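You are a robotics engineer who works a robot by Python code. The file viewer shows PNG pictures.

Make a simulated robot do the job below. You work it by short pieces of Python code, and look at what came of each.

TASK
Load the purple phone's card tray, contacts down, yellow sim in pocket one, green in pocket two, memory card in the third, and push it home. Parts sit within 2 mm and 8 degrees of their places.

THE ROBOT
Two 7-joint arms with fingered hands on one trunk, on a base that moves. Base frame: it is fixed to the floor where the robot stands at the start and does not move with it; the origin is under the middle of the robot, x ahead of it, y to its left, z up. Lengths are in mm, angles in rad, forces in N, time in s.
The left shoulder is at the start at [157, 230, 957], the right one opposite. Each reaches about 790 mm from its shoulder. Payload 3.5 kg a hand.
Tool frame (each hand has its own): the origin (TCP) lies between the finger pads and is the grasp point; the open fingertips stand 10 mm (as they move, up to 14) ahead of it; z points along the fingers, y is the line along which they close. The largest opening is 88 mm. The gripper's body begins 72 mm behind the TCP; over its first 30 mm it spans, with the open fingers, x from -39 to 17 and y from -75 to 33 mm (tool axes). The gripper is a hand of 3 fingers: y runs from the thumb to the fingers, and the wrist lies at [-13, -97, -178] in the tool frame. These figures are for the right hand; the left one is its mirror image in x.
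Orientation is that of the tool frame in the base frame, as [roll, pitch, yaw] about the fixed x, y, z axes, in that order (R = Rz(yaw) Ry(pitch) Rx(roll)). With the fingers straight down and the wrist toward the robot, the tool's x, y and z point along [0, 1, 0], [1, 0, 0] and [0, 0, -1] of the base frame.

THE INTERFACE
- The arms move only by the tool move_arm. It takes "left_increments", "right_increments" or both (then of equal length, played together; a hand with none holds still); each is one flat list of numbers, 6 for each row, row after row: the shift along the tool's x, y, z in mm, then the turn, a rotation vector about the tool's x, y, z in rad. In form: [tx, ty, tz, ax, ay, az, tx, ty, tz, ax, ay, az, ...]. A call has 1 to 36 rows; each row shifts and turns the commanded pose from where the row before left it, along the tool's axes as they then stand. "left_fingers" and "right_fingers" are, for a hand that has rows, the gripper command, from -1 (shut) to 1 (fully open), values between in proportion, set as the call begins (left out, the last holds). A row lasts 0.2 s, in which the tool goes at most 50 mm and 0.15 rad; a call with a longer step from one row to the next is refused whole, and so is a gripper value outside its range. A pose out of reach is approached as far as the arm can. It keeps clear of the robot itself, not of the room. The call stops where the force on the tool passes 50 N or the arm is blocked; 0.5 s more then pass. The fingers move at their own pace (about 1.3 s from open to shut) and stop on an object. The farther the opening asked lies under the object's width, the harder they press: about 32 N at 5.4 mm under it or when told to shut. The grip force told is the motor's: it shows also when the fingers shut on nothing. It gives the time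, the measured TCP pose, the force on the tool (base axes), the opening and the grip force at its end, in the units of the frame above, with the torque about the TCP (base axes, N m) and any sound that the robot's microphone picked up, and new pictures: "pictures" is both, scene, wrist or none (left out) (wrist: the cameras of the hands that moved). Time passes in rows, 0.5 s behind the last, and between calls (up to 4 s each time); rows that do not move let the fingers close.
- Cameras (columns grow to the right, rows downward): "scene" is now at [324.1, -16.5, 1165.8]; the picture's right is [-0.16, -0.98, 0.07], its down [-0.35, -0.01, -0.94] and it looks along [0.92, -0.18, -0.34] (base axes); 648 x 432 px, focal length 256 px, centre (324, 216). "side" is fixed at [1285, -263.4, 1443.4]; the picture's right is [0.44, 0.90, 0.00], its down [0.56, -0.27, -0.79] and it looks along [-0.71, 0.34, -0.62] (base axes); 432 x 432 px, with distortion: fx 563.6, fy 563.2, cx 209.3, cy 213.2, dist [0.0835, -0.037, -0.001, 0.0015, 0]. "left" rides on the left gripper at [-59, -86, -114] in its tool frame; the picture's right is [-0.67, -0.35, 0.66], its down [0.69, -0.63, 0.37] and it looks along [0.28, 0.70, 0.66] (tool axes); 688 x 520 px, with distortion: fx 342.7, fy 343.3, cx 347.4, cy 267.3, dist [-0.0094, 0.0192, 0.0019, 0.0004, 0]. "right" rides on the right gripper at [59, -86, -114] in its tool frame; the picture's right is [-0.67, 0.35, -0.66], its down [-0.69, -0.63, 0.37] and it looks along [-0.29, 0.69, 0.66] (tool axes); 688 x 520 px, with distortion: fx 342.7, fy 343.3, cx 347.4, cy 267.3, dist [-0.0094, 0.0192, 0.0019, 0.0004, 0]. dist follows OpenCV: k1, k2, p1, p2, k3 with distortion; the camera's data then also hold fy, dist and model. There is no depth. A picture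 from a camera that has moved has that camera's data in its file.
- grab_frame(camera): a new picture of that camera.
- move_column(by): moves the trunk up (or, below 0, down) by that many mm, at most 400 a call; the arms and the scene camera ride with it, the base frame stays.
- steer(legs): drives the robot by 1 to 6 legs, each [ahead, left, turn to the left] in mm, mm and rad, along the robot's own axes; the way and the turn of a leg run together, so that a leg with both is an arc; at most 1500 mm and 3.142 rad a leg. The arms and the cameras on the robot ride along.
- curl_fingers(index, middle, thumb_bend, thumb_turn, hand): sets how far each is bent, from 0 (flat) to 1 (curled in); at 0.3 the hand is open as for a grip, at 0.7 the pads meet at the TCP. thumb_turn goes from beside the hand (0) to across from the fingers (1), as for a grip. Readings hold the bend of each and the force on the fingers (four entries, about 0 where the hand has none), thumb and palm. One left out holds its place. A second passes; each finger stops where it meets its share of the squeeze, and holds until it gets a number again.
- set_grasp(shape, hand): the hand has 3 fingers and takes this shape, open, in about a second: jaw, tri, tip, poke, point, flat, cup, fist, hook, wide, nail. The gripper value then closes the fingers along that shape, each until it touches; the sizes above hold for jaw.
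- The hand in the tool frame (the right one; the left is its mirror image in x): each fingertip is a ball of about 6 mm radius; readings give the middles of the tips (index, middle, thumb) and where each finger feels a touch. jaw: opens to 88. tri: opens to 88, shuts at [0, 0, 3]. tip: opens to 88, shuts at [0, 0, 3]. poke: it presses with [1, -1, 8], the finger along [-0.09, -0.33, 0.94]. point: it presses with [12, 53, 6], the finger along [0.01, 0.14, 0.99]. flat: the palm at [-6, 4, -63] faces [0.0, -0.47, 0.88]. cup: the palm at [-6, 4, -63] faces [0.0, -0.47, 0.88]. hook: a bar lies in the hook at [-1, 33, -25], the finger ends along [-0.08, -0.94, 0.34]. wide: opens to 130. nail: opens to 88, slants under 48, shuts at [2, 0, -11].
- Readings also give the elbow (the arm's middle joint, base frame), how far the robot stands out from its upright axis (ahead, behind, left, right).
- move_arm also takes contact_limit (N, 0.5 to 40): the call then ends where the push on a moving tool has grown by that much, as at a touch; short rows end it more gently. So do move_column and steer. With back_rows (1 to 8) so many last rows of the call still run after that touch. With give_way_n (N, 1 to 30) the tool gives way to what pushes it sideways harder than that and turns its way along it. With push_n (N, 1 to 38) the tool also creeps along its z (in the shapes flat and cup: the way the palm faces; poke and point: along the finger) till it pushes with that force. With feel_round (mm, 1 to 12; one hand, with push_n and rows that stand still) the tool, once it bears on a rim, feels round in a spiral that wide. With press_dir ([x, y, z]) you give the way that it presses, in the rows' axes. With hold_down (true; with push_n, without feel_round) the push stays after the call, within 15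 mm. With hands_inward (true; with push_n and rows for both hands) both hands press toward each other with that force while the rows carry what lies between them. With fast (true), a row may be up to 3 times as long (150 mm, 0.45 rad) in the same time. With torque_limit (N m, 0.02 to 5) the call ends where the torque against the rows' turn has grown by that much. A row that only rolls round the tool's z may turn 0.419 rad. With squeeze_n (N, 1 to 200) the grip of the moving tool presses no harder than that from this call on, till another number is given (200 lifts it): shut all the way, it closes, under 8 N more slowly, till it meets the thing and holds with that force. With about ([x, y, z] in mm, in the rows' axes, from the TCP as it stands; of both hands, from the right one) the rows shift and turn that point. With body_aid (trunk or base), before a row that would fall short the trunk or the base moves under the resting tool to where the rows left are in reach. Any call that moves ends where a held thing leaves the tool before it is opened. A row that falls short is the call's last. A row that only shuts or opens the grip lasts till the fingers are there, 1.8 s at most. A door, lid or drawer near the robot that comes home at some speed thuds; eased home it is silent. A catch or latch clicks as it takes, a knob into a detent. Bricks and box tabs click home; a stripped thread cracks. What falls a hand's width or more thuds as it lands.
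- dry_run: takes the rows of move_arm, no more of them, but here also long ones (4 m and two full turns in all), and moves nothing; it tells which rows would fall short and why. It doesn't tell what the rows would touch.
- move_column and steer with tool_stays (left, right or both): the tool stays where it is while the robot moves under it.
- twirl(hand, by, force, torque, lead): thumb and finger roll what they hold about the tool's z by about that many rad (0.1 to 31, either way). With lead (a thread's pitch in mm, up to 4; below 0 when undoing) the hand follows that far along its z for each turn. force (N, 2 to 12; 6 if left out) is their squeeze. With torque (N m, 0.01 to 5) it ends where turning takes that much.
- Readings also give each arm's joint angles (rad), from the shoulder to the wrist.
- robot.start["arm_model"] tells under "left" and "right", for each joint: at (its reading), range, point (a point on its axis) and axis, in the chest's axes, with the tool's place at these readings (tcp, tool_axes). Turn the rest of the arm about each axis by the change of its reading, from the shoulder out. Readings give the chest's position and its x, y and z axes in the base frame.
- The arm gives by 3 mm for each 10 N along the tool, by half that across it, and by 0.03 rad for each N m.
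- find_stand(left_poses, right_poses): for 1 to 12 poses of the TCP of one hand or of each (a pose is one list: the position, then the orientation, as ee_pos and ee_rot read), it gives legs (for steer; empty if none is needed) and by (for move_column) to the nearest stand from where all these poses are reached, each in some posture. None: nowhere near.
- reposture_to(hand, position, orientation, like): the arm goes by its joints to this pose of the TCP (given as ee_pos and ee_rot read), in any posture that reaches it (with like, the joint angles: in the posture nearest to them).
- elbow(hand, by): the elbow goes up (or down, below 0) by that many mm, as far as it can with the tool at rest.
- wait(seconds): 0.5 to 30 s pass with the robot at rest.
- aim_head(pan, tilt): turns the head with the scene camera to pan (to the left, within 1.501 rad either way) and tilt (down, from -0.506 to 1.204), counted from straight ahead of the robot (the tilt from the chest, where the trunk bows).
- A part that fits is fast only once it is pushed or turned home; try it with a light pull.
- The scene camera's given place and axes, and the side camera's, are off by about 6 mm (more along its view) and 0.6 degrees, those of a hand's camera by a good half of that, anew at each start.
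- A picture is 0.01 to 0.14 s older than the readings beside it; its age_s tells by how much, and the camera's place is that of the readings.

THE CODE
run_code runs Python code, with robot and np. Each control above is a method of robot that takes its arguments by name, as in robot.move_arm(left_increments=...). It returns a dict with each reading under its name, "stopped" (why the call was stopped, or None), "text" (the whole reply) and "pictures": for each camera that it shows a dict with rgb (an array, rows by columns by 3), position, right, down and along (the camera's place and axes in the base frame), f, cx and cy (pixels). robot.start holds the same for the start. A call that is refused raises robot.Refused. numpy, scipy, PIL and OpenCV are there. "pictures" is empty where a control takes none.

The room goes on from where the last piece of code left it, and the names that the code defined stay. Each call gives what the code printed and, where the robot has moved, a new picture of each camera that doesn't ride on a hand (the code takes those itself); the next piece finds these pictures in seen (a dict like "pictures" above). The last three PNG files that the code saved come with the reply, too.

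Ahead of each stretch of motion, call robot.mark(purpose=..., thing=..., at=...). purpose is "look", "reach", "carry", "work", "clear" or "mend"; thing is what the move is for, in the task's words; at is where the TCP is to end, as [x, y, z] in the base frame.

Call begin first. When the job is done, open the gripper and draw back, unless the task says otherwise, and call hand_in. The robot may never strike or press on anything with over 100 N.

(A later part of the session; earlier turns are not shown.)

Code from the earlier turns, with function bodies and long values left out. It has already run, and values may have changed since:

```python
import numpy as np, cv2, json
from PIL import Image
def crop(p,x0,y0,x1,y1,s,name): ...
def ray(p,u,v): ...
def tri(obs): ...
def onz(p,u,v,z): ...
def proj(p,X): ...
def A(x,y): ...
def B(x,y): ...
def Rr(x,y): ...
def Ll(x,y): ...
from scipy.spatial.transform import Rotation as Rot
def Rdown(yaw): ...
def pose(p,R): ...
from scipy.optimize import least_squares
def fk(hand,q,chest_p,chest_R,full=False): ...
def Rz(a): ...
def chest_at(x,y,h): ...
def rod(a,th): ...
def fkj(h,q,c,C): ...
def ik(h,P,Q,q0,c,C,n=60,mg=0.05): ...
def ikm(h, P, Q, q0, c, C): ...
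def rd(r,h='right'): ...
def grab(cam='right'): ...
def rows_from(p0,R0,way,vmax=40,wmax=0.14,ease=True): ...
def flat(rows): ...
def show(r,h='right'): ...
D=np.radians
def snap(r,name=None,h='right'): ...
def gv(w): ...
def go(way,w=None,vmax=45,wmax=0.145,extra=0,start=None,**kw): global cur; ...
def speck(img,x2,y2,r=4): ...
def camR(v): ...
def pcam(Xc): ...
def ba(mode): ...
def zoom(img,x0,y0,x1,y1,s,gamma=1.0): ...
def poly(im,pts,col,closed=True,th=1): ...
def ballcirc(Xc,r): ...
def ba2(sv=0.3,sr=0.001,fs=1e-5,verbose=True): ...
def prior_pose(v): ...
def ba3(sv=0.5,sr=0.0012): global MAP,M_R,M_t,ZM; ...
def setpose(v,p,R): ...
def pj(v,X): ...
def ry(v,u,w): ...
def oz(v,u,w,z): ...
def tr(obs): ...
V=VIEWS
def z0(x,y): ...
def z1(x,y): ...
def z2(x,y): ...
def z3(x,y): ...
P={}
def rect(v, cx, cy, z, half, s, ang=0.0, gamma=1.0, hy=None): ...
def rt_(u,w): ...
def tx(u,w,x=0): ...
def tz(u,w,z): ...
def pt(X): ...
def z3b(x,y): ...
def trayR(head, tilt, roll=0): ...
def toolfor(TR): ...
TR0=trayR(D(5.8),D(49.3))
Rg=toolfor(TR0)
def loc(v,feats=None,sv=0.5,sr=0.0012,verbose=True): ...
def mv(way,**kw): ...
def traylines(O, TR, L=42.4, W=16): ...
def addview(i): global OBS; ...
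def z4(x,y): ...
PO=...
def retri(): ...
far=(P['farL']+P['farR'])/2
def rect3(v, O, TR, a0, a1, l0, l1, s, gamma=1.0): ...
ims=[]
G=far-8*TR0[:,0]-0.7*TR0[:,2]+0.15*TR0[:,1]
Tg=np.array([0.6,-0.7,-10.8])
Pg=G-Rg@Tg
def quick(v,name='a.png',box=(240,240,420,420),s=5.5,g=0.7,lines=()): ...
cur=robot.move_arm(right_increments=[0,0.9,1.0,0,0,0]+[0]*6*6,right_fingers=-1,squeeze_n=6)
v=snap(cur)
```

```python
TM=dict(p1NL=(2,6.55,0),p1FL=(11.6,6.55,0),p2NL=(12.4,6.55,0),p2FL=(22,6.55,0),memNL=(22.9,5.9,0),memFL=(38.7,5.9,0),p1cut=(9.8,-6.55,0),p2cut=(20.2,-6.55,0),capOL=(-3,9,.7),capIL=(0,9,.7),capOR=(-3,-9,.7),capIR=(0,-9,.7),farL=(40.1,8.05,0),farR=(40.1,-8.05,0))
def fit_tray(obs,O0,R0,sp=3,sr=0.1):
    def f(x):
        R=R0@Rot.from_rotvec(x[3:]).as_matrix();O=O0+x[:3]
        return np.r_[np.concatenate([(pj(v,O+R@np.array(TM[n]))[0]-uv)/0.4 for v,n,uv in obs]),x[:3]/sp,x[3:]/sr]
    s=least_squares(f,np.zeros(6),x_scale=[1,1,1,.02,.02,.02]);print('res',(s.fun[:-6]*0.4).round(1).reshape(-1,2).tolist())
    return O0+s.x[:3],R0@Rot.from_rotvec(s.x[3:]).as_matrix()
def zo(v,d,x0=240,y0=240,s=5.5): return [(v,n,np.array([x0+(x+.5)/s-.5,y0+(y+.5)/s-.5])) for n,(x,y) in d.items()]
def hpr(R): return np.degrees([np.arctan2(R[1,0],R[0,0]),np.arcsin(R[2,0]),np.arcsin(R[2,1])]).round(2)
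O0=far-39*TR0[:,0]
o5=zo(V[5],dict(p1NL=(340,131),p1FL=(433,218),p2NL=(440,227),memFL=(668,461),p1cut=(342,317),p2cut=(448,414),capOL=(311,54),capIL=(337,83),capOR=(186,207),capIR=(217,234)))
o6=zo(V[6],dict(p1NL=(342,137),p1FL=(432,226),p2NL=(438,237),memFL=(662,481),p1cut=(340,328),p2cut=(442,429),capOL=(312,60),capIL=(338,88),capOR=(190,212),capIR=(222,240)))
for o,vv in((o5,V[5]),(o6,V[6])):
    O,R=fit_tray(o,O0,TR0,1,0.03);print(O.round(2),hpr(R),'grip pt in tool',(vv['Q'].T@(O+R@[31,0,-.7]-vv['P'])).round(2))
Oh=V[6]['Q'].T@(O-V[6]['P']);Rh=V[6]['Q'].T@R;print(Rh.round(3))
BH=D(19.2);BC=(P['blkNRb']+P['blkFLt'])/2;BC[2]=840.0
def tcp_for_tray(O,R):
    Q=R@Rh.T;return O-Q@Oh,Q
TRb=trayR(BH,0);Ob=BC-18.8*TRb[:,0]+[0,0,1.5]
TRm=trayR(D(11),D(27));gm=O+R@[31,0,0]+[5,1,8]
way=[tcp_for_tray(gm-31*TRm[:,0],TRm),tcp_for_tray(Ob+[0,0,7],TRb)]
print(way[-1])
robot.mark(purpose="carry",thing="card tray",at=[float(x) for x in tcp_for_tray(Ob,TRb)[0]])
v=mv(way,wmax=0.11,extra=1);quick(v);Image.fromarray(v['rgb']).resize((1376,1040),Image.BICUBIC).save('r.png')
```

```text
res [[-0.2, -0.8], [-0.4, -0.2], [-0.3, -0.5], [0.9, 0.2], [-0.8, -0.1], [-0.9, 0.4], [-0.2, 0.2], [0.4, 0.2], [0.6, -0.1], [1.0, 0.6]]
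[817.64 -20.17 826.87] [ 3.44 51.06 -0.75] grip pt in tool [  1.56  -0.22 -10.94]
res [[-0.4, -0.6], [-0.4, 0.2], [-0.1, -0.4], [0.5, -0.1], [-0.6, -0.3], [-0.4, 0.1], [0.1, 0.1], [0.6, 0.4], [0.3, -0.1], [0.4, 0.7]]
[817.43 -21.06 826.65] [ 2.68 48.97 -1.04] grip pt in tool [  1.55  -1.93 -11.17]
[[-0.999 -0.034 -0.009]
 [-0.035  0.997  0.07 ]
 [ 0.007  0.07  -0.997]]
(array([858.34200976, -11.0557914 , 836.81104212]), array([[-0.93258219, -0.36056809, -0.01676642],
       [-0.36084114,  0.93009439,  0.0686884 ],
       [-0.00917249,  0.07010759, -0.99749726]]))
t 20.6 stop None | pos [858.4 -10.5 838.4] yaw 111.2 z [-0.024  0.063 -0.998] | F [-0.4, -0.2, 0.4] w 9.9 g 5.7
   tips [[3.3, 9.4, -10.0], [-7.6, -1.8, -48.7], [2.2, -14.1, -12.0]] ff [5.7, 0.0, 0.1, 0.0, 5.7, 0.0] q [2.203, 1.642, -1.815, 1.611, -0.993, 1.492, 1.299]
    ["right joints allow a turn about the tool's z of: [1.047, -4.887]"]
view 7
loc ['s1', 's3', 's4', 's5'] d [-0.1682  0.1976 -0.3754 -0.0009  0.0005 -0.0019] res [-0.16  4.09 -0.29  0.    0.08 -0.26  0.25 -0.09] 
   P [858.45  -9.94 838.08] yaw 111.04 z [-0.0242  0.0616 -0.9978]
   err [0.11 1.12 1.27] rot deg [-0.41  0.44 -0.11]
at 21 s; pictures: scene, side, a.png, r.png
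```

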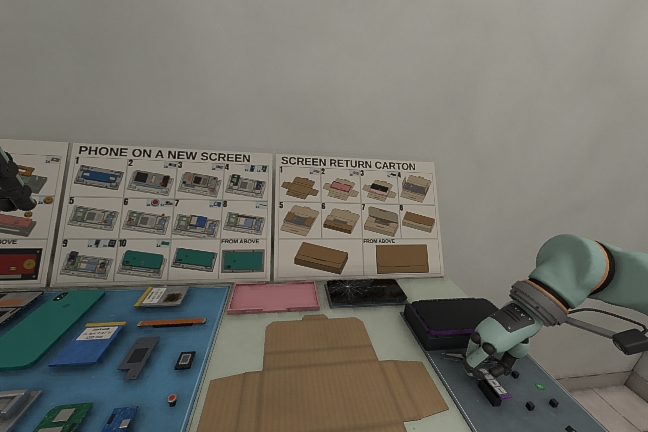

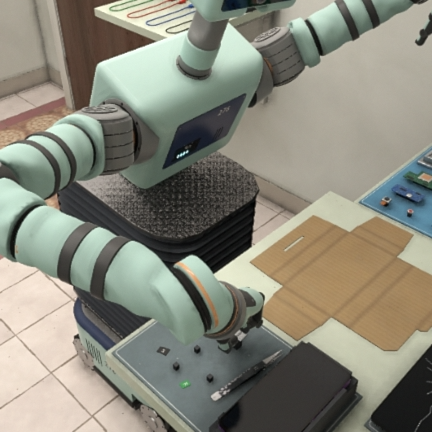

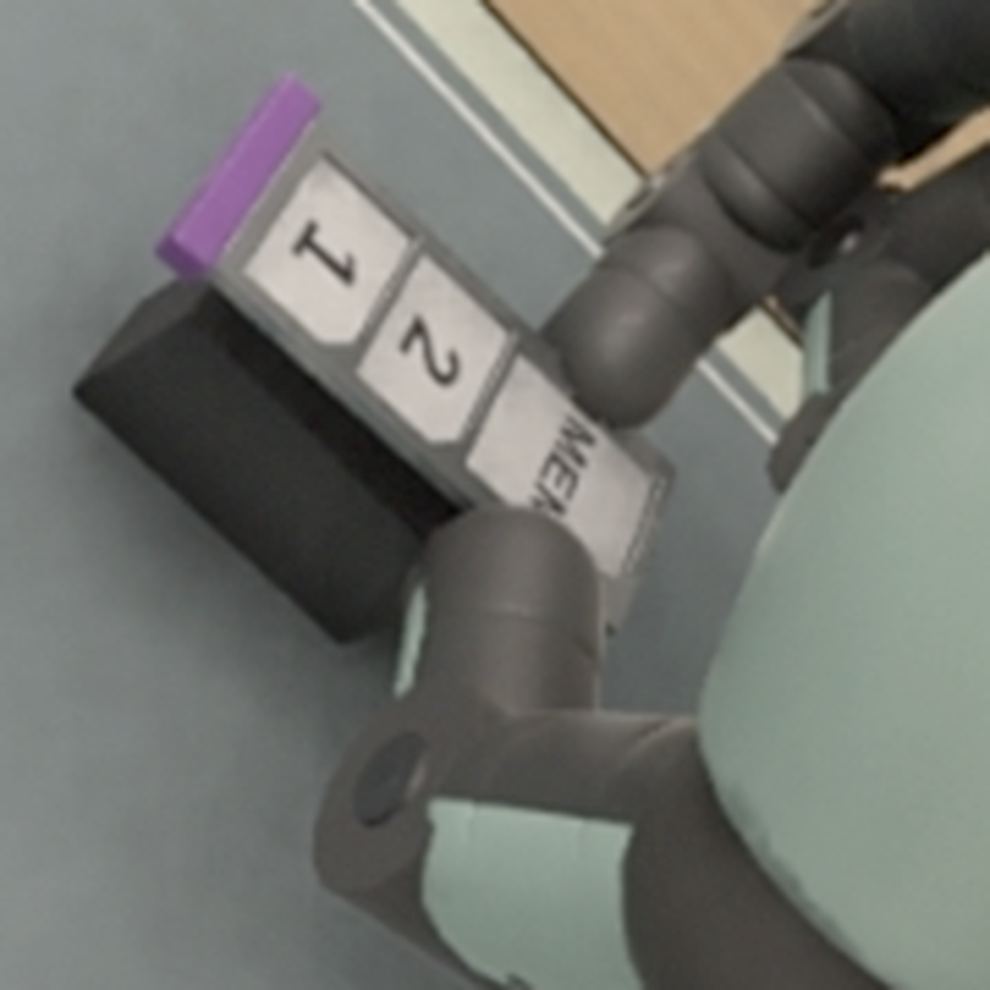

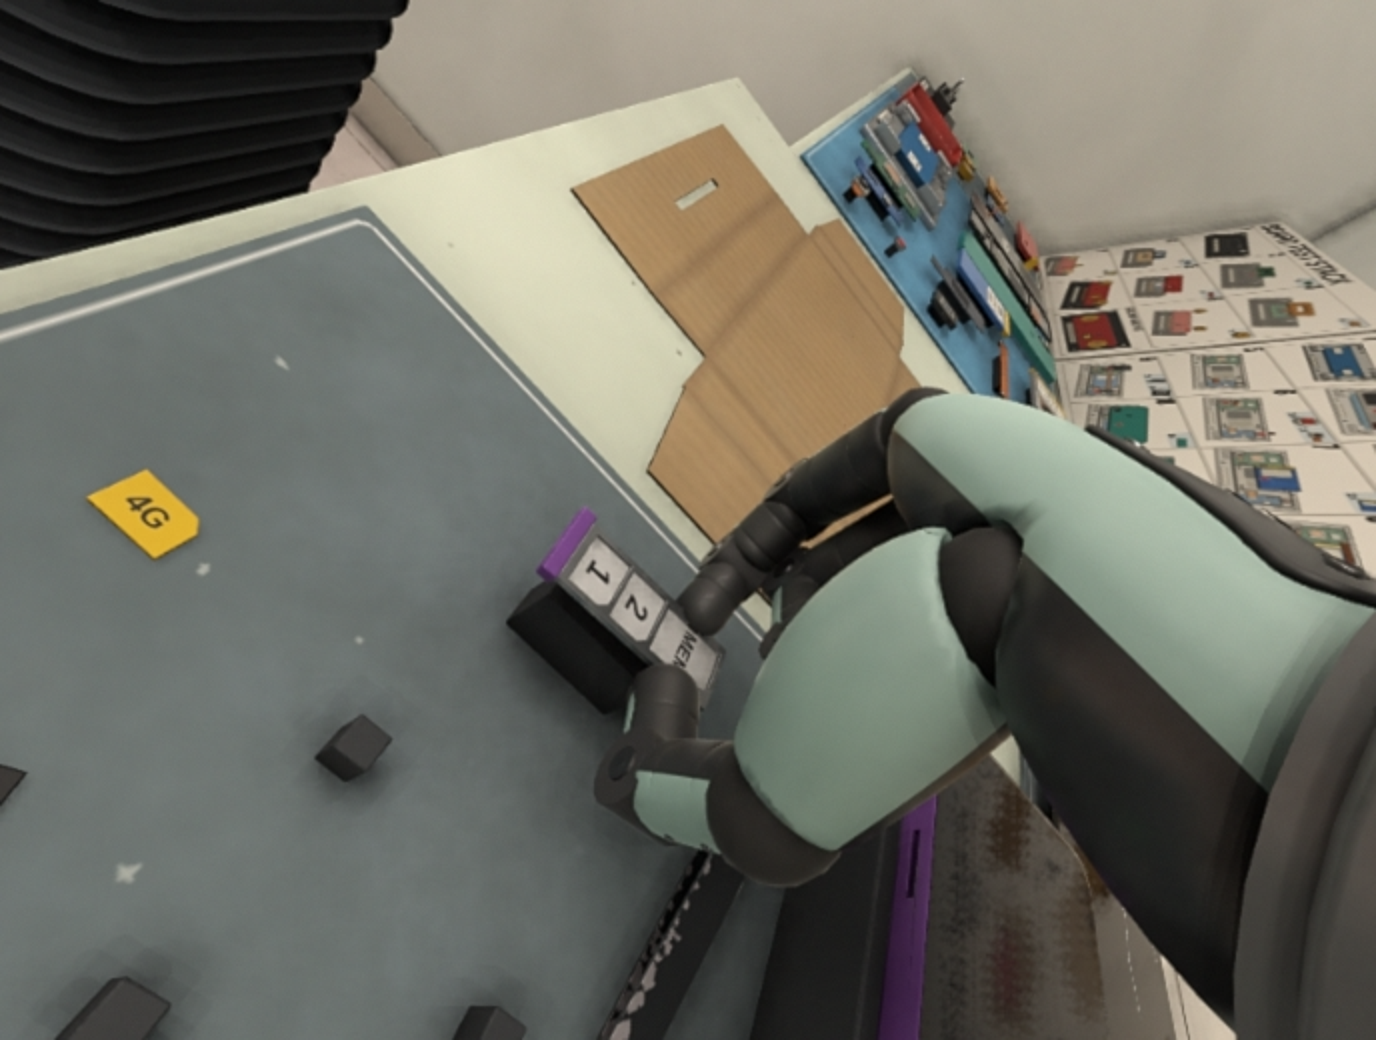

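```python
def find_speck(v,X,half=4.5,s=4):
    cam=((X-v['c'])@v['C'])
    if cam[2]<20: return None
    cs=pj(v,X+np.array([[1,1,0],[1,-1,0],[-1,1,0],[-1,-1,0]])*half)
    if cs.min()<1 or cs[:,0].max()>686 or cs[:,1].max()>518: return None
    im,_=rect(v,X[0],X[1],X[2],half,s);g=im.astype(float).mean(2)
    ring=np.r_[g[0],g[-1],g[:,0],g[:,-1]];bg=np.median(ring)
    ip=np.unravel_index(np.argmax(cv2.GaussianBlur(g,(0,0),1.5)),g.shape);con=g[ip]-bg
    if con<12 or ring.std()>5 or bg<60 or bg>175: return None
    col=im[0].mean(0)
    if not(abs(col[1]-col[2])<10 and -3<col[1]-col[0]<22): return None
    yy,xx=np.mgrid[:g.shape[0],:g.shape[1]]
    m=np.clip(g-bg-0.3*con,0,None)*(np.hypot(yy-ip[0],xx-ip[1])<2.5*s)
    if (m>0).sum()/s/s>9: return None
    a=((m*xx).sum()/m.sum()+.5)/s-half;b=half-((m*yy).sum()/m.sum()+.5)/s
    if np.hypot(a,b)>3.2: return None
    return pj(v,X+[b,-a,0])[0]
def loc(v,sv=0.6,sr=0.0012,verbose=True,skip=()):
    p0,R0=prior_pose(v);setpose(v,p0,R0)
    for it in range(2):
        ob=[(n,X,find_speck(v,X)) for n,X in MAP.items() if n not in skip];ob=[o for o in ob if o[2] is not None]
        def f(d):
            setpose(v,p0+d[:3],Rot.from_rotvec(d[3:]).as_matrix()@R0)
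            return np.r_[np.concatenate([(pj(v,X)[0]-uv)/0.15 for n,X,uv in ob]) if ob else [],d/np.array([sv]*3+[sr]*3)]
        s=least_squares(f,np.zeros(6),x_scale=[1,1,1,.003,.003,.003],loss='soft_l1',f_scale=3);r=f(s.x)
    v['ob']=ob
    if verbose: print('loc',[o[0] for o in ob],'d',s.x.round(4),'res',(r[:-6]*0.15).round(2),'\n   P',v['P'].round(2),'yaw',np.degrees(np.arctan2(v['Q'][1,1],v['Q'][0,1])).round(2),'z',v['Q'][:,2].round(4))
    return v['P'],v['Q']
for i in range(len(V)):
    loc(V[i],verbose=False);print(i,[o[0] for o in V[i]['ob']]);addview(i)
ba3();retri()
o7=zo(V[7],dict(p1NL=(322,152),p1FL=(415,238),p2NL=(423,247),memFL=(660,480),p1cut=(332,346),p2cut=(435,443),capOL=(289,74),capIL=(319,98),capOR=(168,238),capIR=(203,264)))
O,R=fit_tray(o7,V[7]['P']+V[7]['Q']@Oh,V[7]['Q']@Rh,1.5,0.06);print(O.round(2),hpr(R),'grip pt in tool',(V[7]['Q'].T@(O+R@[31,0,-.7]-V[7]['P'])).round(2))
im,T=zoom(seen['scene']['rgb'],465,350,525,410,15,0.7);Image.fromarray(im).save('b.png')
```

```text
0 ['s1', 's3', 's4', 's6', 's7']
1 ['s4', 's6', 's7']
2 ['s1', 's3', 's4', 's6', 's7']
3 ['s3', 's4']
4 ['s3', 's4']
5 ['s3', 's4']
6 ['s3', 's4']
7 ['s3', 's4', 's6']
[ -3.2178   3.3004   1.7741  -0.0014   0.001   -0.0005 823.5191] cost 38.67849156603306 rms px 0.04392816304759293 tips [ 1.1  1.5  0.5  2.1  0.6 -0.2 -1.6 -1.6]
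 sd [0.4551 0.4301 0.4521 0.0023 0.0016 0.0022 0.4072]
[[ 0.2663 -0.3012 -0.2899  0.0008 -0.0002 -0.0001]
 [ 0.2482 -0.0303  0.0856  0.0001 -0.0001 -0.    ]
 [-0.7651  0.0714  0.5857  0.      0.0002 -0.001 ]
 [ 0.0479 -0.3337  0.7905 -0.0002 -0.      0.    ]
 [ 0.5791  0.0956 -0.4389  0.0001 -0.0003  0.0004]
 [ 0.3341 -0.049  -0.1225 -0.     -0.0003  0.0003]
 [-0.393   0.3346 -0.2768  0.     -0.0002  0.    ]
 [-0.3176  0.2125 -0.3337  0.      0.      0.0003]]
farL [842.69 -10.48 857.54] [0.34, 0.44, 0.29]
farR [843.65 -25.72 856.47] [0.23, 0.23]
capRtop [816.37 -29.77 826.19] [0.05, 0.08, 0.18, 0.14]
capLtop [814.49 -11.97 825.72] [0.07, 0.06, 0.09]
blkFLt [858.54  -8.82 840.24] [0.25, 0.16, 0.28]
blkFRt [861.82 -18.55 840.43] [0.07, 0.26, 0.22]
blkFRb [861.93 -18.69 823.88] [0.01, 0.01]
blkNRb [834.09 -28.08 823.95] [0.05, 0.11, 0.1]
blkNRt [833.99 -28.11 839.59] [0.2, 0.2]
c1 [839.81 -67.84 830.99] [0.22, 0.15, 0.45, 0.62]
c2 [ 852.   -103.25  830.82] [0.05, 0.25, 0.22]
c3 [887.64 -71.87 830.77] [0.04, 0.04]
res [[-0.4, -0.9], [0.0, -0.1], [-0.0, -0.4], [0.5, 0.1], [-1.3, -0.2], [-0.2, 0.1], [-0.0, 0.0], [0.1, 0.9], [0.7, -0.3], [0.6, 0.6]]
[829.12 -25.29 849.89] [21.45  0.57 -0.45] grip pt in tool [  1.75  -2.88 -11.59]
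at 21 s; pictures: b.png
```

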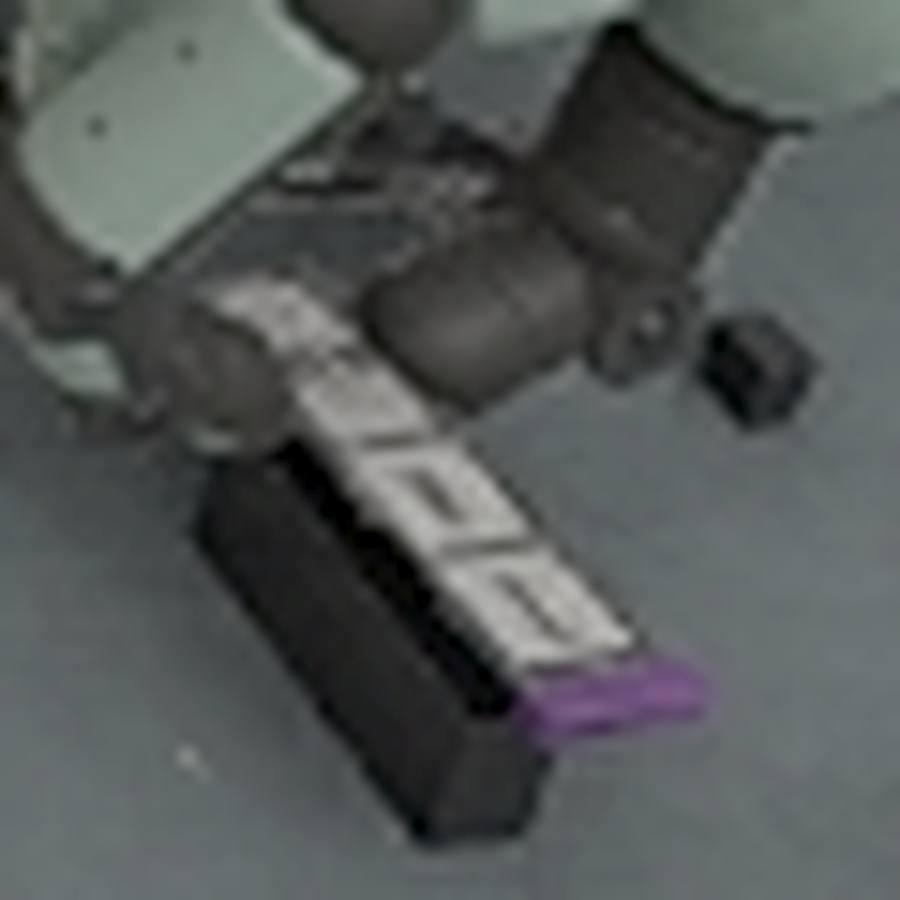

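```python
def find_speck(v,X,half=3.6,s=5):
    cam=((X-v['c'])@v['C'])
    if cam[2]<20: return None
    cs=pj(v,X+np.array([[1,1,0],[1,-1,0],[-1,1,0],[-1,-1,0]])*half*0.7)
    if cs.min()<1 or cs[:,0].max()>686 or cs[:,1].max()>518: return None
    im,_=rect(v,X[0],X[1],X[2],half,s);im=im.astype(float);g=im.mean(2)
    ring=np.concatenate([im[0],im[-1],im[:,0],im[:,-1]]);col=np.median(ring,0);bg=col.mean()
    if (np.abs(ring-col).max(1)<12).mean()<0.7 or bg<55 or bg>175: return None
    if not(abs(col[1]-col[2])<10 and -3<col[1]-col[0]<22): return None
    g=np.where(np.abs(im[...,0]-im[...,2])>35,bg,g)
    yy,xx=np.mgrid[:g.shape[0],:g.shape[1]];cen=(g.shape[0]-1)/2
    gb=cv2.GaussianBlur(g,(0,0),2)*(np.hypot(yy-cen,xx-cen)<2.6*s)
    ip=np.unravel_index(np.argmax(gb),g.shape);con=g[ip]-bg
    if con<12: return None
    m=np.clip(g-bg-0.3*con,0,None)*(np.hypot(yy-ip[0],xx-ip[1])<2.2*s)
    if (m>0).sum()/s/s>9: return None
    a=((m*xx).sum()/m.sum()+.5)/s-half;b=half-((m*yy).sum()/m.sum()+.5)/s
    if np.hypot(a,b)>2.4: return None
    return pj(v,X+[b,-a,0])[0]
MAP['s5']=oz(V[2],*speck(V[2]['rgb'],446,682,3),ZM);MAP['s2']=oz(V[0],*speck(V[0]['rgb'],269,724),ZM)
for i in range(len(V)):
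    loc(V[i],verbose=False);print(i,[o[0] for o in V[i]['ob']]);addview(i)
ba3();retri()
O,R=fit_tray(o7,O,R,1.5,0.06);print(O.round(2),hpr(R))
Oh=V[7]['Q'].T@(O-V[7]['P']);Rh=V[7]['Q'].T@R
BC=(P['blkNRb']+P['blkFLt'])/2;BC[2]=(P['blkFLt'][2]+P['blkFRt'][2])/2-0.1
Ob=BC-18.8*TRb[:,0]+[0,0,1.5];print(BC,Ob)
v=mv([tcp_for_tray(Ob+[0,0,0.2],TRb)],vmax=2.5,extra=2,contact_limit=1.5);quick(v)
```

```text
0 ['s1', 's3', 's4', 's6', 's7', 's5', 's2']
1 ['s4', 's6', 's7', 's5', 's2']
2 ['s1', 's3', 's4', 's6', 's7', 's5']
3 ['s3', 's4', 's5']
4 ['s3', 's4', 's6', 's5']
5 ['s3', 's4', 's6', 's5']
6 ['s3', 's4', 's6', 's5']
7 ['s3', 's4', 's6', 's5']
[ -3.1429   3.3833   1.8599  -0.0016   0.0012  -0.0017 823.5259] cost 45.636531985052585 rms px 0.045737841726670316 tips [ 1.2  1.6  0.5  2.2  0.7 -0.1 -1.5 -1.5]
 sd [0.3689 0.4106 0.4432 0.0017 0.001  0.0011 0.3961]
[[ 0.3427 -0.2777 -0.2992  0.0007 -0.0001 -0.0002]
 [ 0.2343 -0.0508  0.1255  0.0001 -0.     -0.0001]
 [-0.8237  0.0334  0.5263  0.      0.0002 -0.0011]
 [-0.0136 -0.4299  0.7969 -0.0001  0.      0.0002]
 [ 0.6342  0.1789 -0.5025 -0.0002 -0.0004  0.0005]
 [ 0.3835  0.0257 -0.1606 -0.     -0.0003  0.0001]
 [-0.3856  0.3546 -0.278   0.0002  0.0001  0.0002]
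 [-0.3717  0.1658 -0.2085 -0.0001 -0.0002  0.0003]]
farL [842.61 -10.46 857.5 ] [0.38, 0.45, 0.28]
farR [843.6  -25.7  856.52] [0.18, 0.18]
capRtop [816.31 -29.78 826.21] [0.07, 0.04, 0.17, 0.16]
capLtop [814.45 -11.99 825.68] [0.07, 0.06, 0.08]
blkFLt [858.45  -8.79 840.26] [0.21, 0.18, 0.28]
blkFRt [861.73 -18.51 840.45] [0.09, 0.27, 0.24]
blkFRb [861.84 -18.64 823.88] [0.02, 0.02]
blkNRb [834.01 -28.07 823.96] [0.06, 0.12, 0.07]
blkNRt [833.89 -28.09 839.57] [0.21, 0.21]
c1 [839.77 -67.82 830.99] [0.25, 0.18, 0.44, 0.64]
c2 [ 851.97 -103.2   830.8 ] [0.04, 0.24, 0.22]
c3 [887.58 -71.8  830.74] [0.02, 0.02]
res [[-0.4, -0.9], [0.0, -0.1], [-0.0, -0.4], [0.5, 0.2], [-1.3, -0.2], [-0.2, 0.2], [-0.1, -0.0], [0.0, 0.9], [0.7, -0.3], [0.6, 0.6]]
[829.02 -25.45 850.1 ] [21.55  0.56 -0.57]
[846.23  -18.43  840.255] [828.47572424 -24.61269296 841.755     ]
t 22.0 stop None | pos [858.  -10.9 830. ] yaw 108.8 z [-0.03   0.07  -0.997] | F [0.8, 0.9, 0.9] w 9.9 g 6.2
   tips [[3.3, 9.4, -10.0], [-7.6, -1.8, -48.7], [2.2, -14.1, -12.0]] ff [5.9, 0.0, 0.0, 0.0, 5.8, 0.1] q [2.178, 1.656, -1.817, 1.63, -0.97, 1.438, 1.337]
    ["right joints allow a turn about the tool's z of: [1.047, -5.061]"]
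view 8
loc ['s3', 's4', 's5', 's6'] d [-0.38    0.2909 -0.0383 -0.     -0.0001 -0.001 ] res [ 0.05  0.06  0.03 -0.01 -0.04 -0.04 -0.02 -0.01] 
   P [857.5  -10.82 829.52] yaw 108.7 z [-0.0298  0.0691 -0.9972]
   err [-0.66 -0.56 -0.31] rot deg [-0.02 -0.21 -0.1 ]
at 22 s; pictures: scene, side, a.png
```

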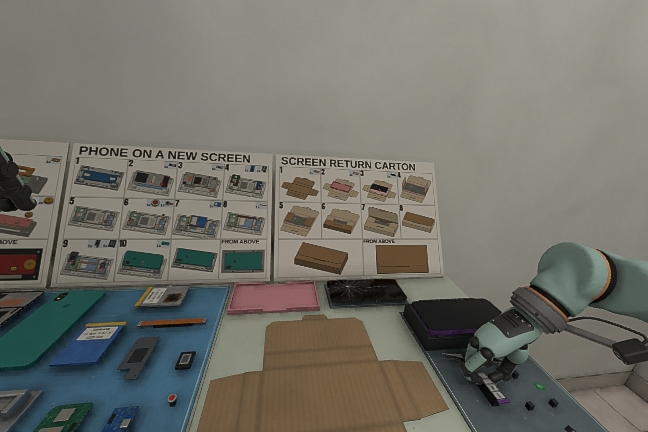

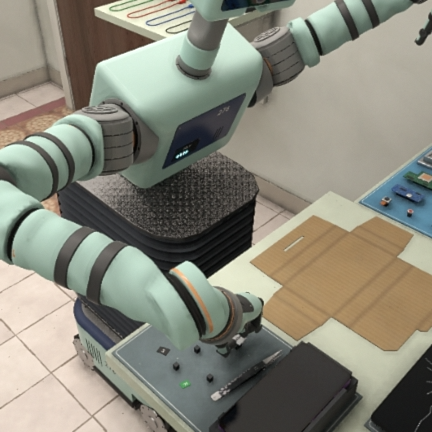

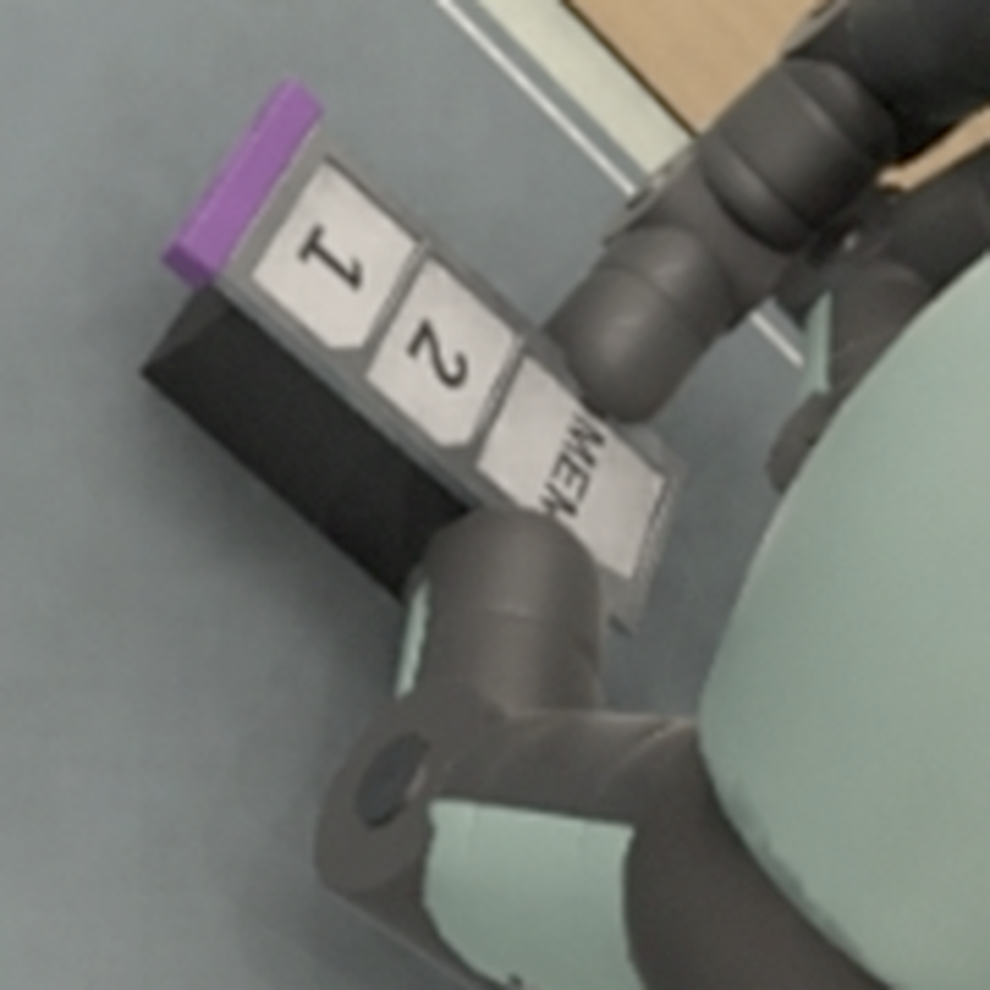

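```python
o8=zo(V[8],dict(p1NL=(326,155),p1FL=(420,243),p2NL=(428,252),memFL=(668,480),p1cut=(340,351),p2cut=(446,447),capOL=(292,78),capIL=(322,103),capOR=(174,246),capIR=(209,272),farL=(686,468)))
O,R=fit_tray(o8,V[8]['P']+V[8]['Q']@Oh,V[8]['Q']@Rh,1.5,0.06);print(O.round(2),hpr(R),'centre vs block',(TRb.T@(O+18.8*R[:,0]-BC)).round(2))
def block_lines():
    f=lambda a,l,z:BC+TRb@np.array([a,l,z])
    return [np.array([f(-14.7,5.1,0),f(14.7,5.1,0),f(14.7,-5.1,0),f(-14.7,-5.1,0)]),np.array([f(-14.7,-5.1,0),f(-14.7,-5.1,ZM-BC[2]),f(14.7,-5.1,ZM-BC[2]),f(14.7,-5.1,0)])]
quick(V[8],lines=block_lines(),g=0.5)
im,T=zoom(seen['scene']['rgb'],465,355,525,415,15,0.6);Image.fromarray(im).save('b.png')
r=robot.wait(seconds=0.5);show(r)
```

```text
res [[-0.5, -0.6], [-0.0, -0.4], [-0.1, -0.7], [0.3, -0.0], [-1.3, -0.1], [-0.6, 0.2], [-0.2, 0.1], [-0.0, 0.8], [0.9, -0.2], [0.9, 0.6], [0.5, 0.4]]
[828.29 -25.37 841.9 ] [20.1   0.21 -0.47] centre vs block [-0.42 -0.36  1.71]
t 22.5 stop None | pos [858.  -10.9 830. ] yaw 108.8 z [-0.03   0.07  -0.997] | F [0.5, -0.5, 0.8] w 9.9 g 5.4
   tips [[3.3, 9.4, -10.0], [-7.6, -1.8, -48.7], [2.2, -14.1, -12.0]] ff [5.9, 0.1, 0.0, 0.1, 5.9, 0.0] q [2.178, 1.655, -1.817, 1.63, -0.97, 1.44, 1.335]
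at 23 s; pictures: scene, side, a.png, b.png
```

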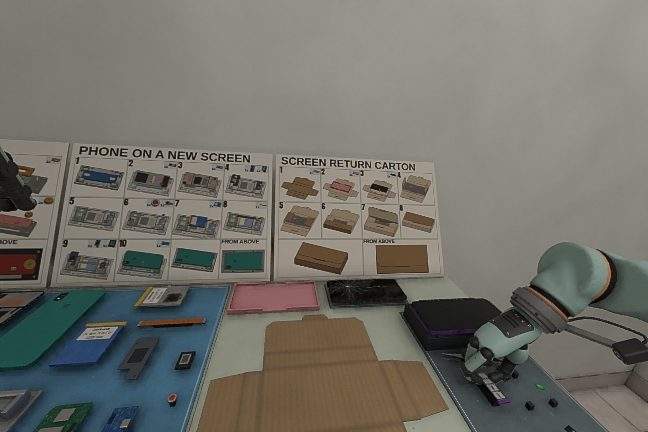

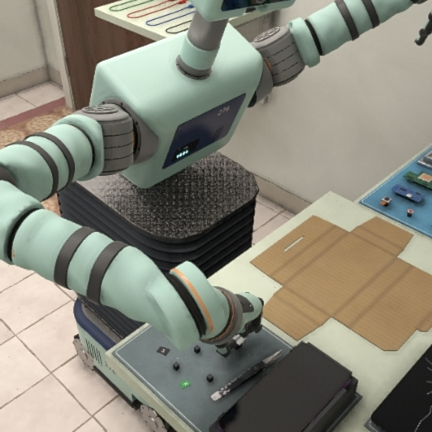

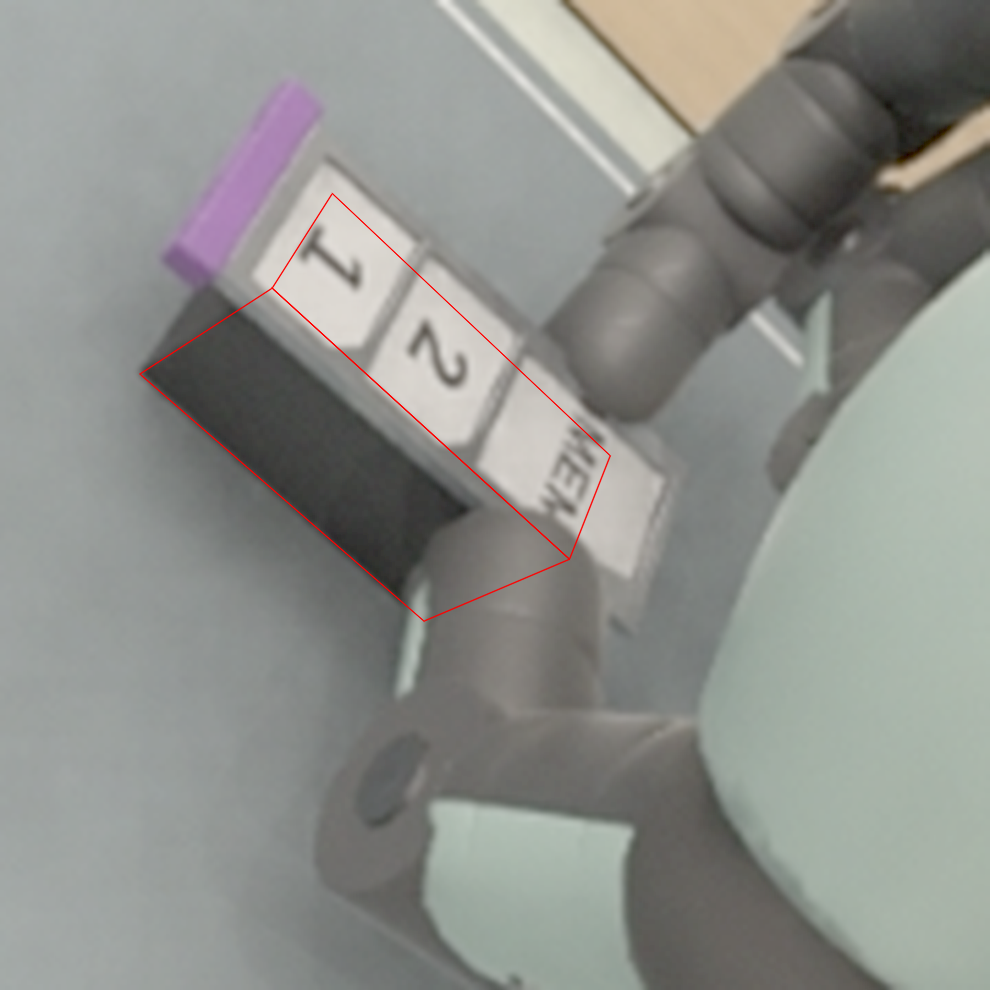

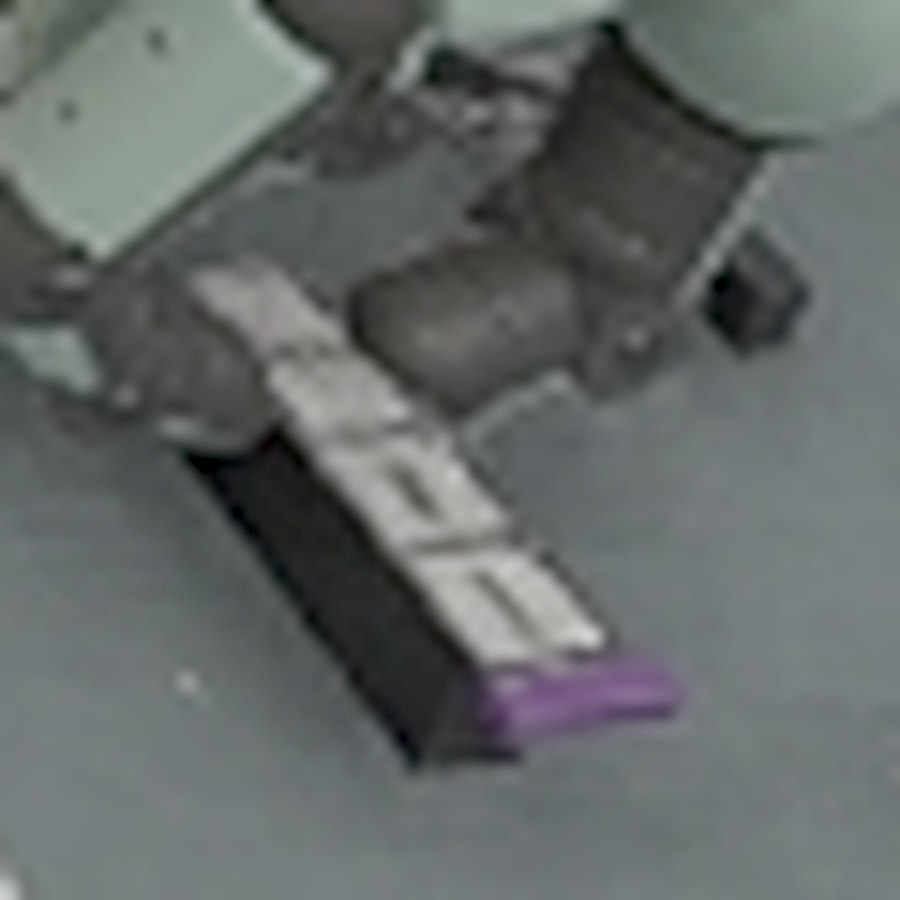

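```python
robot.mark(purpose="clear",thing="card tray",at=[857.5,-10.8,850])
cur=robot.move_arm(right_increments=[0]*6*3,right_fingers=gv(23));show(cur)
v=snap(cur);loc(v);quick(v)
```

```text
t 24.1 stop None | pos [857.9 -10.9 829.8] yaw 108.8 z [-0.03   0.07  -0.997] | F [0.8, 0.8, 0.3] w 23.8 g 0.0
   tips [[1.2, 18.7, -11.7], [-7.1, -3.4, -39.8], [0.3, -17.9, -11.2]] ff [0.0, 0.0, 0.1, 0.0, 0.1, 0.0] q [2.178, 1.656, -1.817, 1.632, -0.97, 1.438, 1.335]
    ["right joints allow a turn about the tool's z of: [1.047, -5.061]"]
view 9
loc ['s3', 's4', 's5', 's6'] d [-0.3676  0.2776 -0.0739  0.     -0.0001 -0.0008] res [ 0.03  0.03  0.03  0.03 -0.03 -0.03 -0.02 -0.02] 
   P [857.43 -10.83 829.28] yaw 108.72 z [-0.0302  0.0692 -0.9971]
at 24 s; pictures: scene, side, a.png
```

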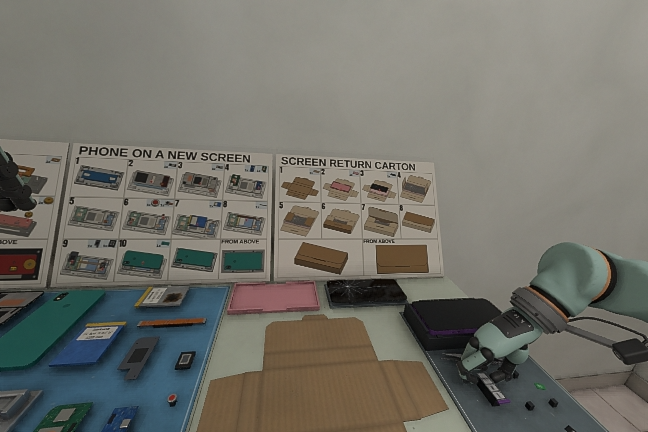

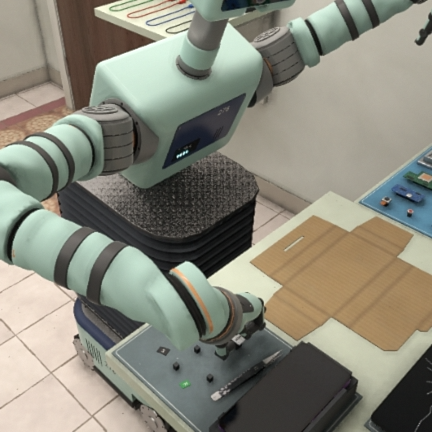

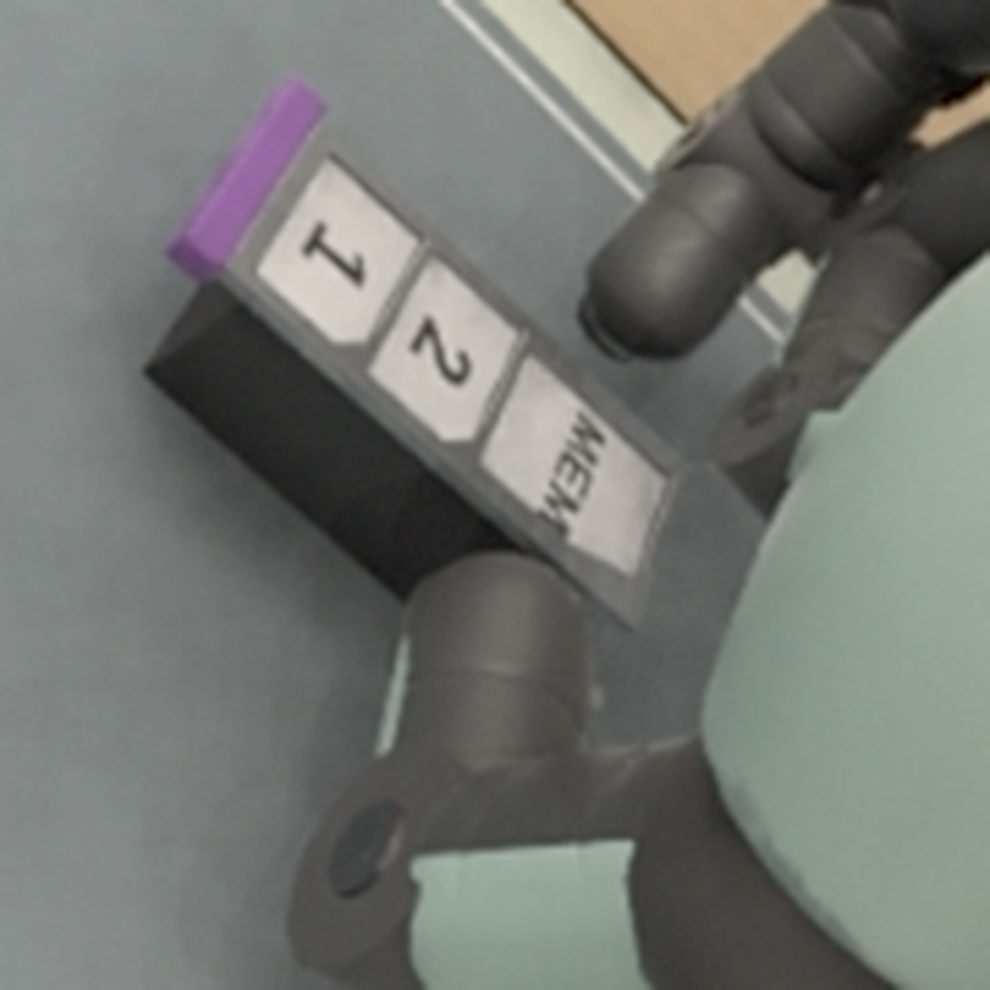

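```python
from scipy.ndimage import map_coordinates
SIM=np.array([(-4.4,6.15),(4.4,6.15),(4.4,-4.5),(2.75,-6.15),(-4.4,-6.15)]);MEM=np.array([(-7.5,5.5),(7.5,5.5),(7.5,-4.0),(2,-5.5),(-7.5,-5.5)])
CD=dict(y=(SIM,0.7),g=(SIM,0.7),m=(MEM,0.8))
def chan(v,k):
    im=v['rgb'].astype(float)
    if k=='y': return im[...,0]-im[...,2]
    if k=='g': return im[...,1]-im[...,0]
    return -im.mean(2)
def card_pts(k,O,R,top=True):
    pg,th=CD[k];return O+np.column_stack([pg,np.full(len(pg),0 if top else -th)])@R.T
def card_edges(v,k,O,R,rng_=2.5,use=None):
    # O: centre of top face. returns (model point, model tangent, image point)
    pg,th=CD[k];ch=chan(v,k);out=[]
    for i in range(5):
        a,b=pg[i],pg[(i+1)%5];L=np.linalg.norm(b-a);t=(b-a)/L;nrm=np.array([-t[1],t[0]])
        if nrm@(a+b)<0:nrm=-nrm
        if L<3: continue
        vis=(R@np.r_[nrm,0])@(v['c']-O)>0
        for s in np.arange(0.8,L-0.7,0.5):
            m=np.r_[a+t*s,-th*(0.5 if k!='m' else 1.0) if vis else 0]
            if use is not None and not use(i,m): continue
            p=pj(v,O+R@m)[0];q=pj(v,O+R@(m+np.r_[t,0]*.3))[0];o=pj(v,O+R@(m+np.r_[nrm,0]*.3))[0]
            d=(q-p)/np.linalg.norm(q-p);n=np.array([-d[1],d[0]]);n*=np.sign(n@(o-p))
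            if not(6<p[0]<681 and 6<p[1]<513): continue
            ss=np.arange(-rng_-1,rng_+1.01,0.125);pr=map_coordinates(ch,[p[1]+ss*n[1],p[0]+ss*n[0]],order=1)
            g=-(pr[8:]-pr[:-8]);sm=ss[4:-4];j=np.argmax(g)
            if j<3 or j>len(g)-4 or g[j]<(8 if k!='y' else 20): continue
            w=np.clip(g-0.5*g[j],0,None)*(np.abs(sm-sm[j])<1.6);e=(w*sm).sum()/w.sum()
            out.append((m,n,p+e*n,i))
    return out
def fit_card(vs,k,O,R,sig=(2,2,0.01,1e-4,1e-4,0.2),use=None,verbose=True,its=3,grow=0.3):
    O0,R0=np.array(O,float),R;x=np.zeros(7);sig=np.r_[sig,grow]
    for it in range(its):
        E=[(v,card_edges(v,k,O,R,3.5 if it==0 else 2,use)) for v in vs]
        def f(x):
            O=O0+R0@x[:3];R=R0@Rot.from_rotvec(x[3:6]).as_matrix();res=[]
            for v,e in E:
                if not e: continue
                m=np.array([a[0] for a in e]);n=np.array([a[1] for a in e]);p=np.array([a[2] for a in e])
                res.append((((pj(v,O+m@R.T)-p)*n).sum(1)+x[6])/0.3)
            return np.r_[np.concatenate(res),x/sig]
        s=least_squares(f,x,x_scale=sig,loss='soft_l1',f_scale=1.0);x=s.x
        O=O0+R0@x[:3];R=R0@Rot.from_rotvec(x[3:6]).as_matrix()
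    if verbose: print(k,'O',O.round(2),'hpr',hpr(R),'n',len(s.fun)-7,'rms',(np.sqrt(np.mean(s.fun[:-7]**2))*0.3).round(2),'grow',x[6].round(2))
    return O,R
CP={}
for k,c,h,vs in [('y',(792.4,-74),104,[1,2,3,4,7]),('g',(878.8,-103),1,[1,2]),('m',(816,-107.5),214,[1,2,3])]:
    for i in vs: fit_card([V[i]],k,np.r_[c,ZM+CD[k][1]],Rz(D(h)))
    print('all');CP[k]=fit_card([V[i] for i in vs],k,np.r_[c,ZM+CD[k][1]],Rz(D(h)),sig=(2,2,0.5,1e-4,1e-4,0.2))
ims=[]
for k,i in(('y',7),('g',1),('m',3)):
    c=pj(V[i],CP[k][0])[0].round().astype(int);im,T=zoom(V[i]['rgb'],c[0]-34,c[1]-34,c[0]+34,c[1]+34,6,0.7)
    poly(im,T(pj(V[i],card_pts(k,*CP[k]))),(255,0,0));ims.append(im)
Image.fromarray(np.hstack(ims)).save('a.png')
```

```text
y O [792.38 -73.48 824.23] hpr [105.22  -0.    -0.  ] n 68 rms 0.07 grow 0.04
y O [792.45 -73.4  824.23] hpr [104.87   0.     0.  ] n 68 rms 0.05 grow 0.05
y O [792.53 -73.34 824.23] hpr [105.31  -0.     0.  ] n 68 rms 0.05 grow 0.0
y O [792.62 -73.35 824.23] hpr [105.31   0.     0.  ] n 68 rms 0.08 grow -0.01
y O [792.48 -73.36 824.23] hpr [105.2   0.   -0. ] n 68 rms 0.04 grow 0.03
all
y O [792.51 -73.41 824.33] hpr [105.25  -0.     0.  ] n 340 rms 0.09 grow 0.01
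g O [ 879.26 -103.06  824.23] hpr [1.96 0.   0.  ] n 68 rms 0.05 grow -0.08
g O [ 879.31 -103.13  824.23] hpr [ 1.68 -0.   -0.  ] n 48 rms 0.06 grow -0.04
all
g O [ 879.27 -103.1   824.22] hpr [ 1.86 -0.    0.  ] n 116 rms 0.09 grow -0.08
m O [ 818.32 -107.55  824.33] hpr [-144.29   -0.      0.  ] n 87 rms 0.12 grow -0.03
m O [ 818.28 -107.54  824.33] hpr [-144.41   -0.      0.  ] n 87 rms 0.16 grow -0.01
m O [ 818.24 -107.45  824.33] hpr [-144.28   -0.     -0.  ] n 73 rms 0.23 grow -0.09
all
m O [ 818.27 -107.5   824.23] hpr [-144.41   -0.      0.  ] n 247 rms 0.19 grow -0.02
at 24 s; pictures: a.png
```

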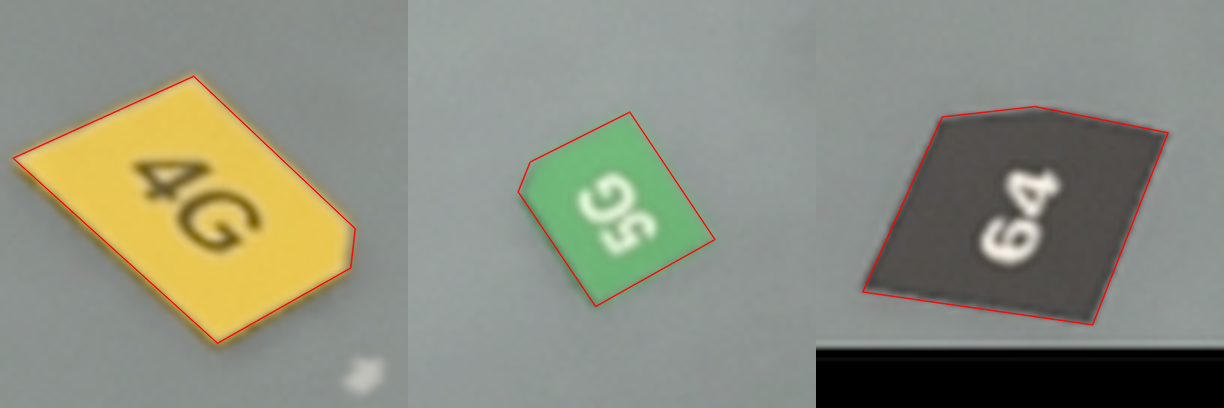

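```python
def head(R): return np.arctan2(R[1,0],R[0,0])
def over(k,nail_h,off=(1.8,-0.8),da=0.0):
    O,R=CP[k];Q=Rdown(head(R)+np.pi/2);p=O+da*R[:,0]-Q@np.array([off[0],off[1],0]);p[2]=ZM-5+nail_h;return p,Q
v=V[-1];pe,Qe=over('y',9)
robot.mark(purpose="reach",thing="yellow sim",at=[float(x) for x in over('y',0)[0]])
way=[(v['P']-v['Q'][:,1]*2+[0,0,2],v['Q'],5),(v['P']-v['Q'][:,1]*3+[0,0,20],Rdown(D(109)),10),(np.r_[(v['P'][:2]*0.3+pe[:2]*0.7),848],Rdown(D(168))),(pe,Qe)]
print(robot.dry_run(right_increments=flat(rows_from(v['P'],v['Q'],way+[over('y',0)],45,0.145)))['text'])
v=mv(way,w=21,extra=1);quick(v)
O,R=fit_card([v],'y',*CP['y']);print('card in tool',v['Q'].T@(O-v['P']))
```

```text
every row is in reach
right fingertips at the last pose, as now bent (base frame): [[775.0, -78.0, 830.0], [793.0, -65.0, 859.0], [810.0, -68.0, 830.0]]
t 27.6 stop None | pos [792.9 -73.3 830.1] yaw -164.5 z [-0.002  0.001 -1.   ] | F [-0.1, -0.5, -0.1] w 21.2 g 0.0
   tips [[2.1, 17.5, -9.7], [-7.1, -3.4, -39.8], [0.9, -16.7, -12.1]] ff [0.0, 0.0, 0.0, 0.1, 0.0, 0.1] q [2.431, 1.531, -2.039, 1.749, -1.724, 2.382, -0.251]
    ["right joints allow a turn about the tool's z of: [2.618, -3.316]"]
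view 10
loc ['s6', 's7'] d [-0.2123 -0.1305 -0.5815 -0.      0.0001 -0.0005] res [-0.06 -0.02  0.05  0.02] 
   P [792.78 -73.41 829.08] yaw -164.53 z [ 0.0002  0.0014 -1.    ]
   err [ 1.52 -1.53  1.55] rot deg [ 0.08 -0.01  0.21]
y O [792.47 -73.48 824.33] hpr [105.05  -0.     0.  ] n 55 rms 0.23 grow -0.04
card in tool [-0.01906617  0.32708183  4.74635719]
at 28 s; pictures: scene, side, a.png
```

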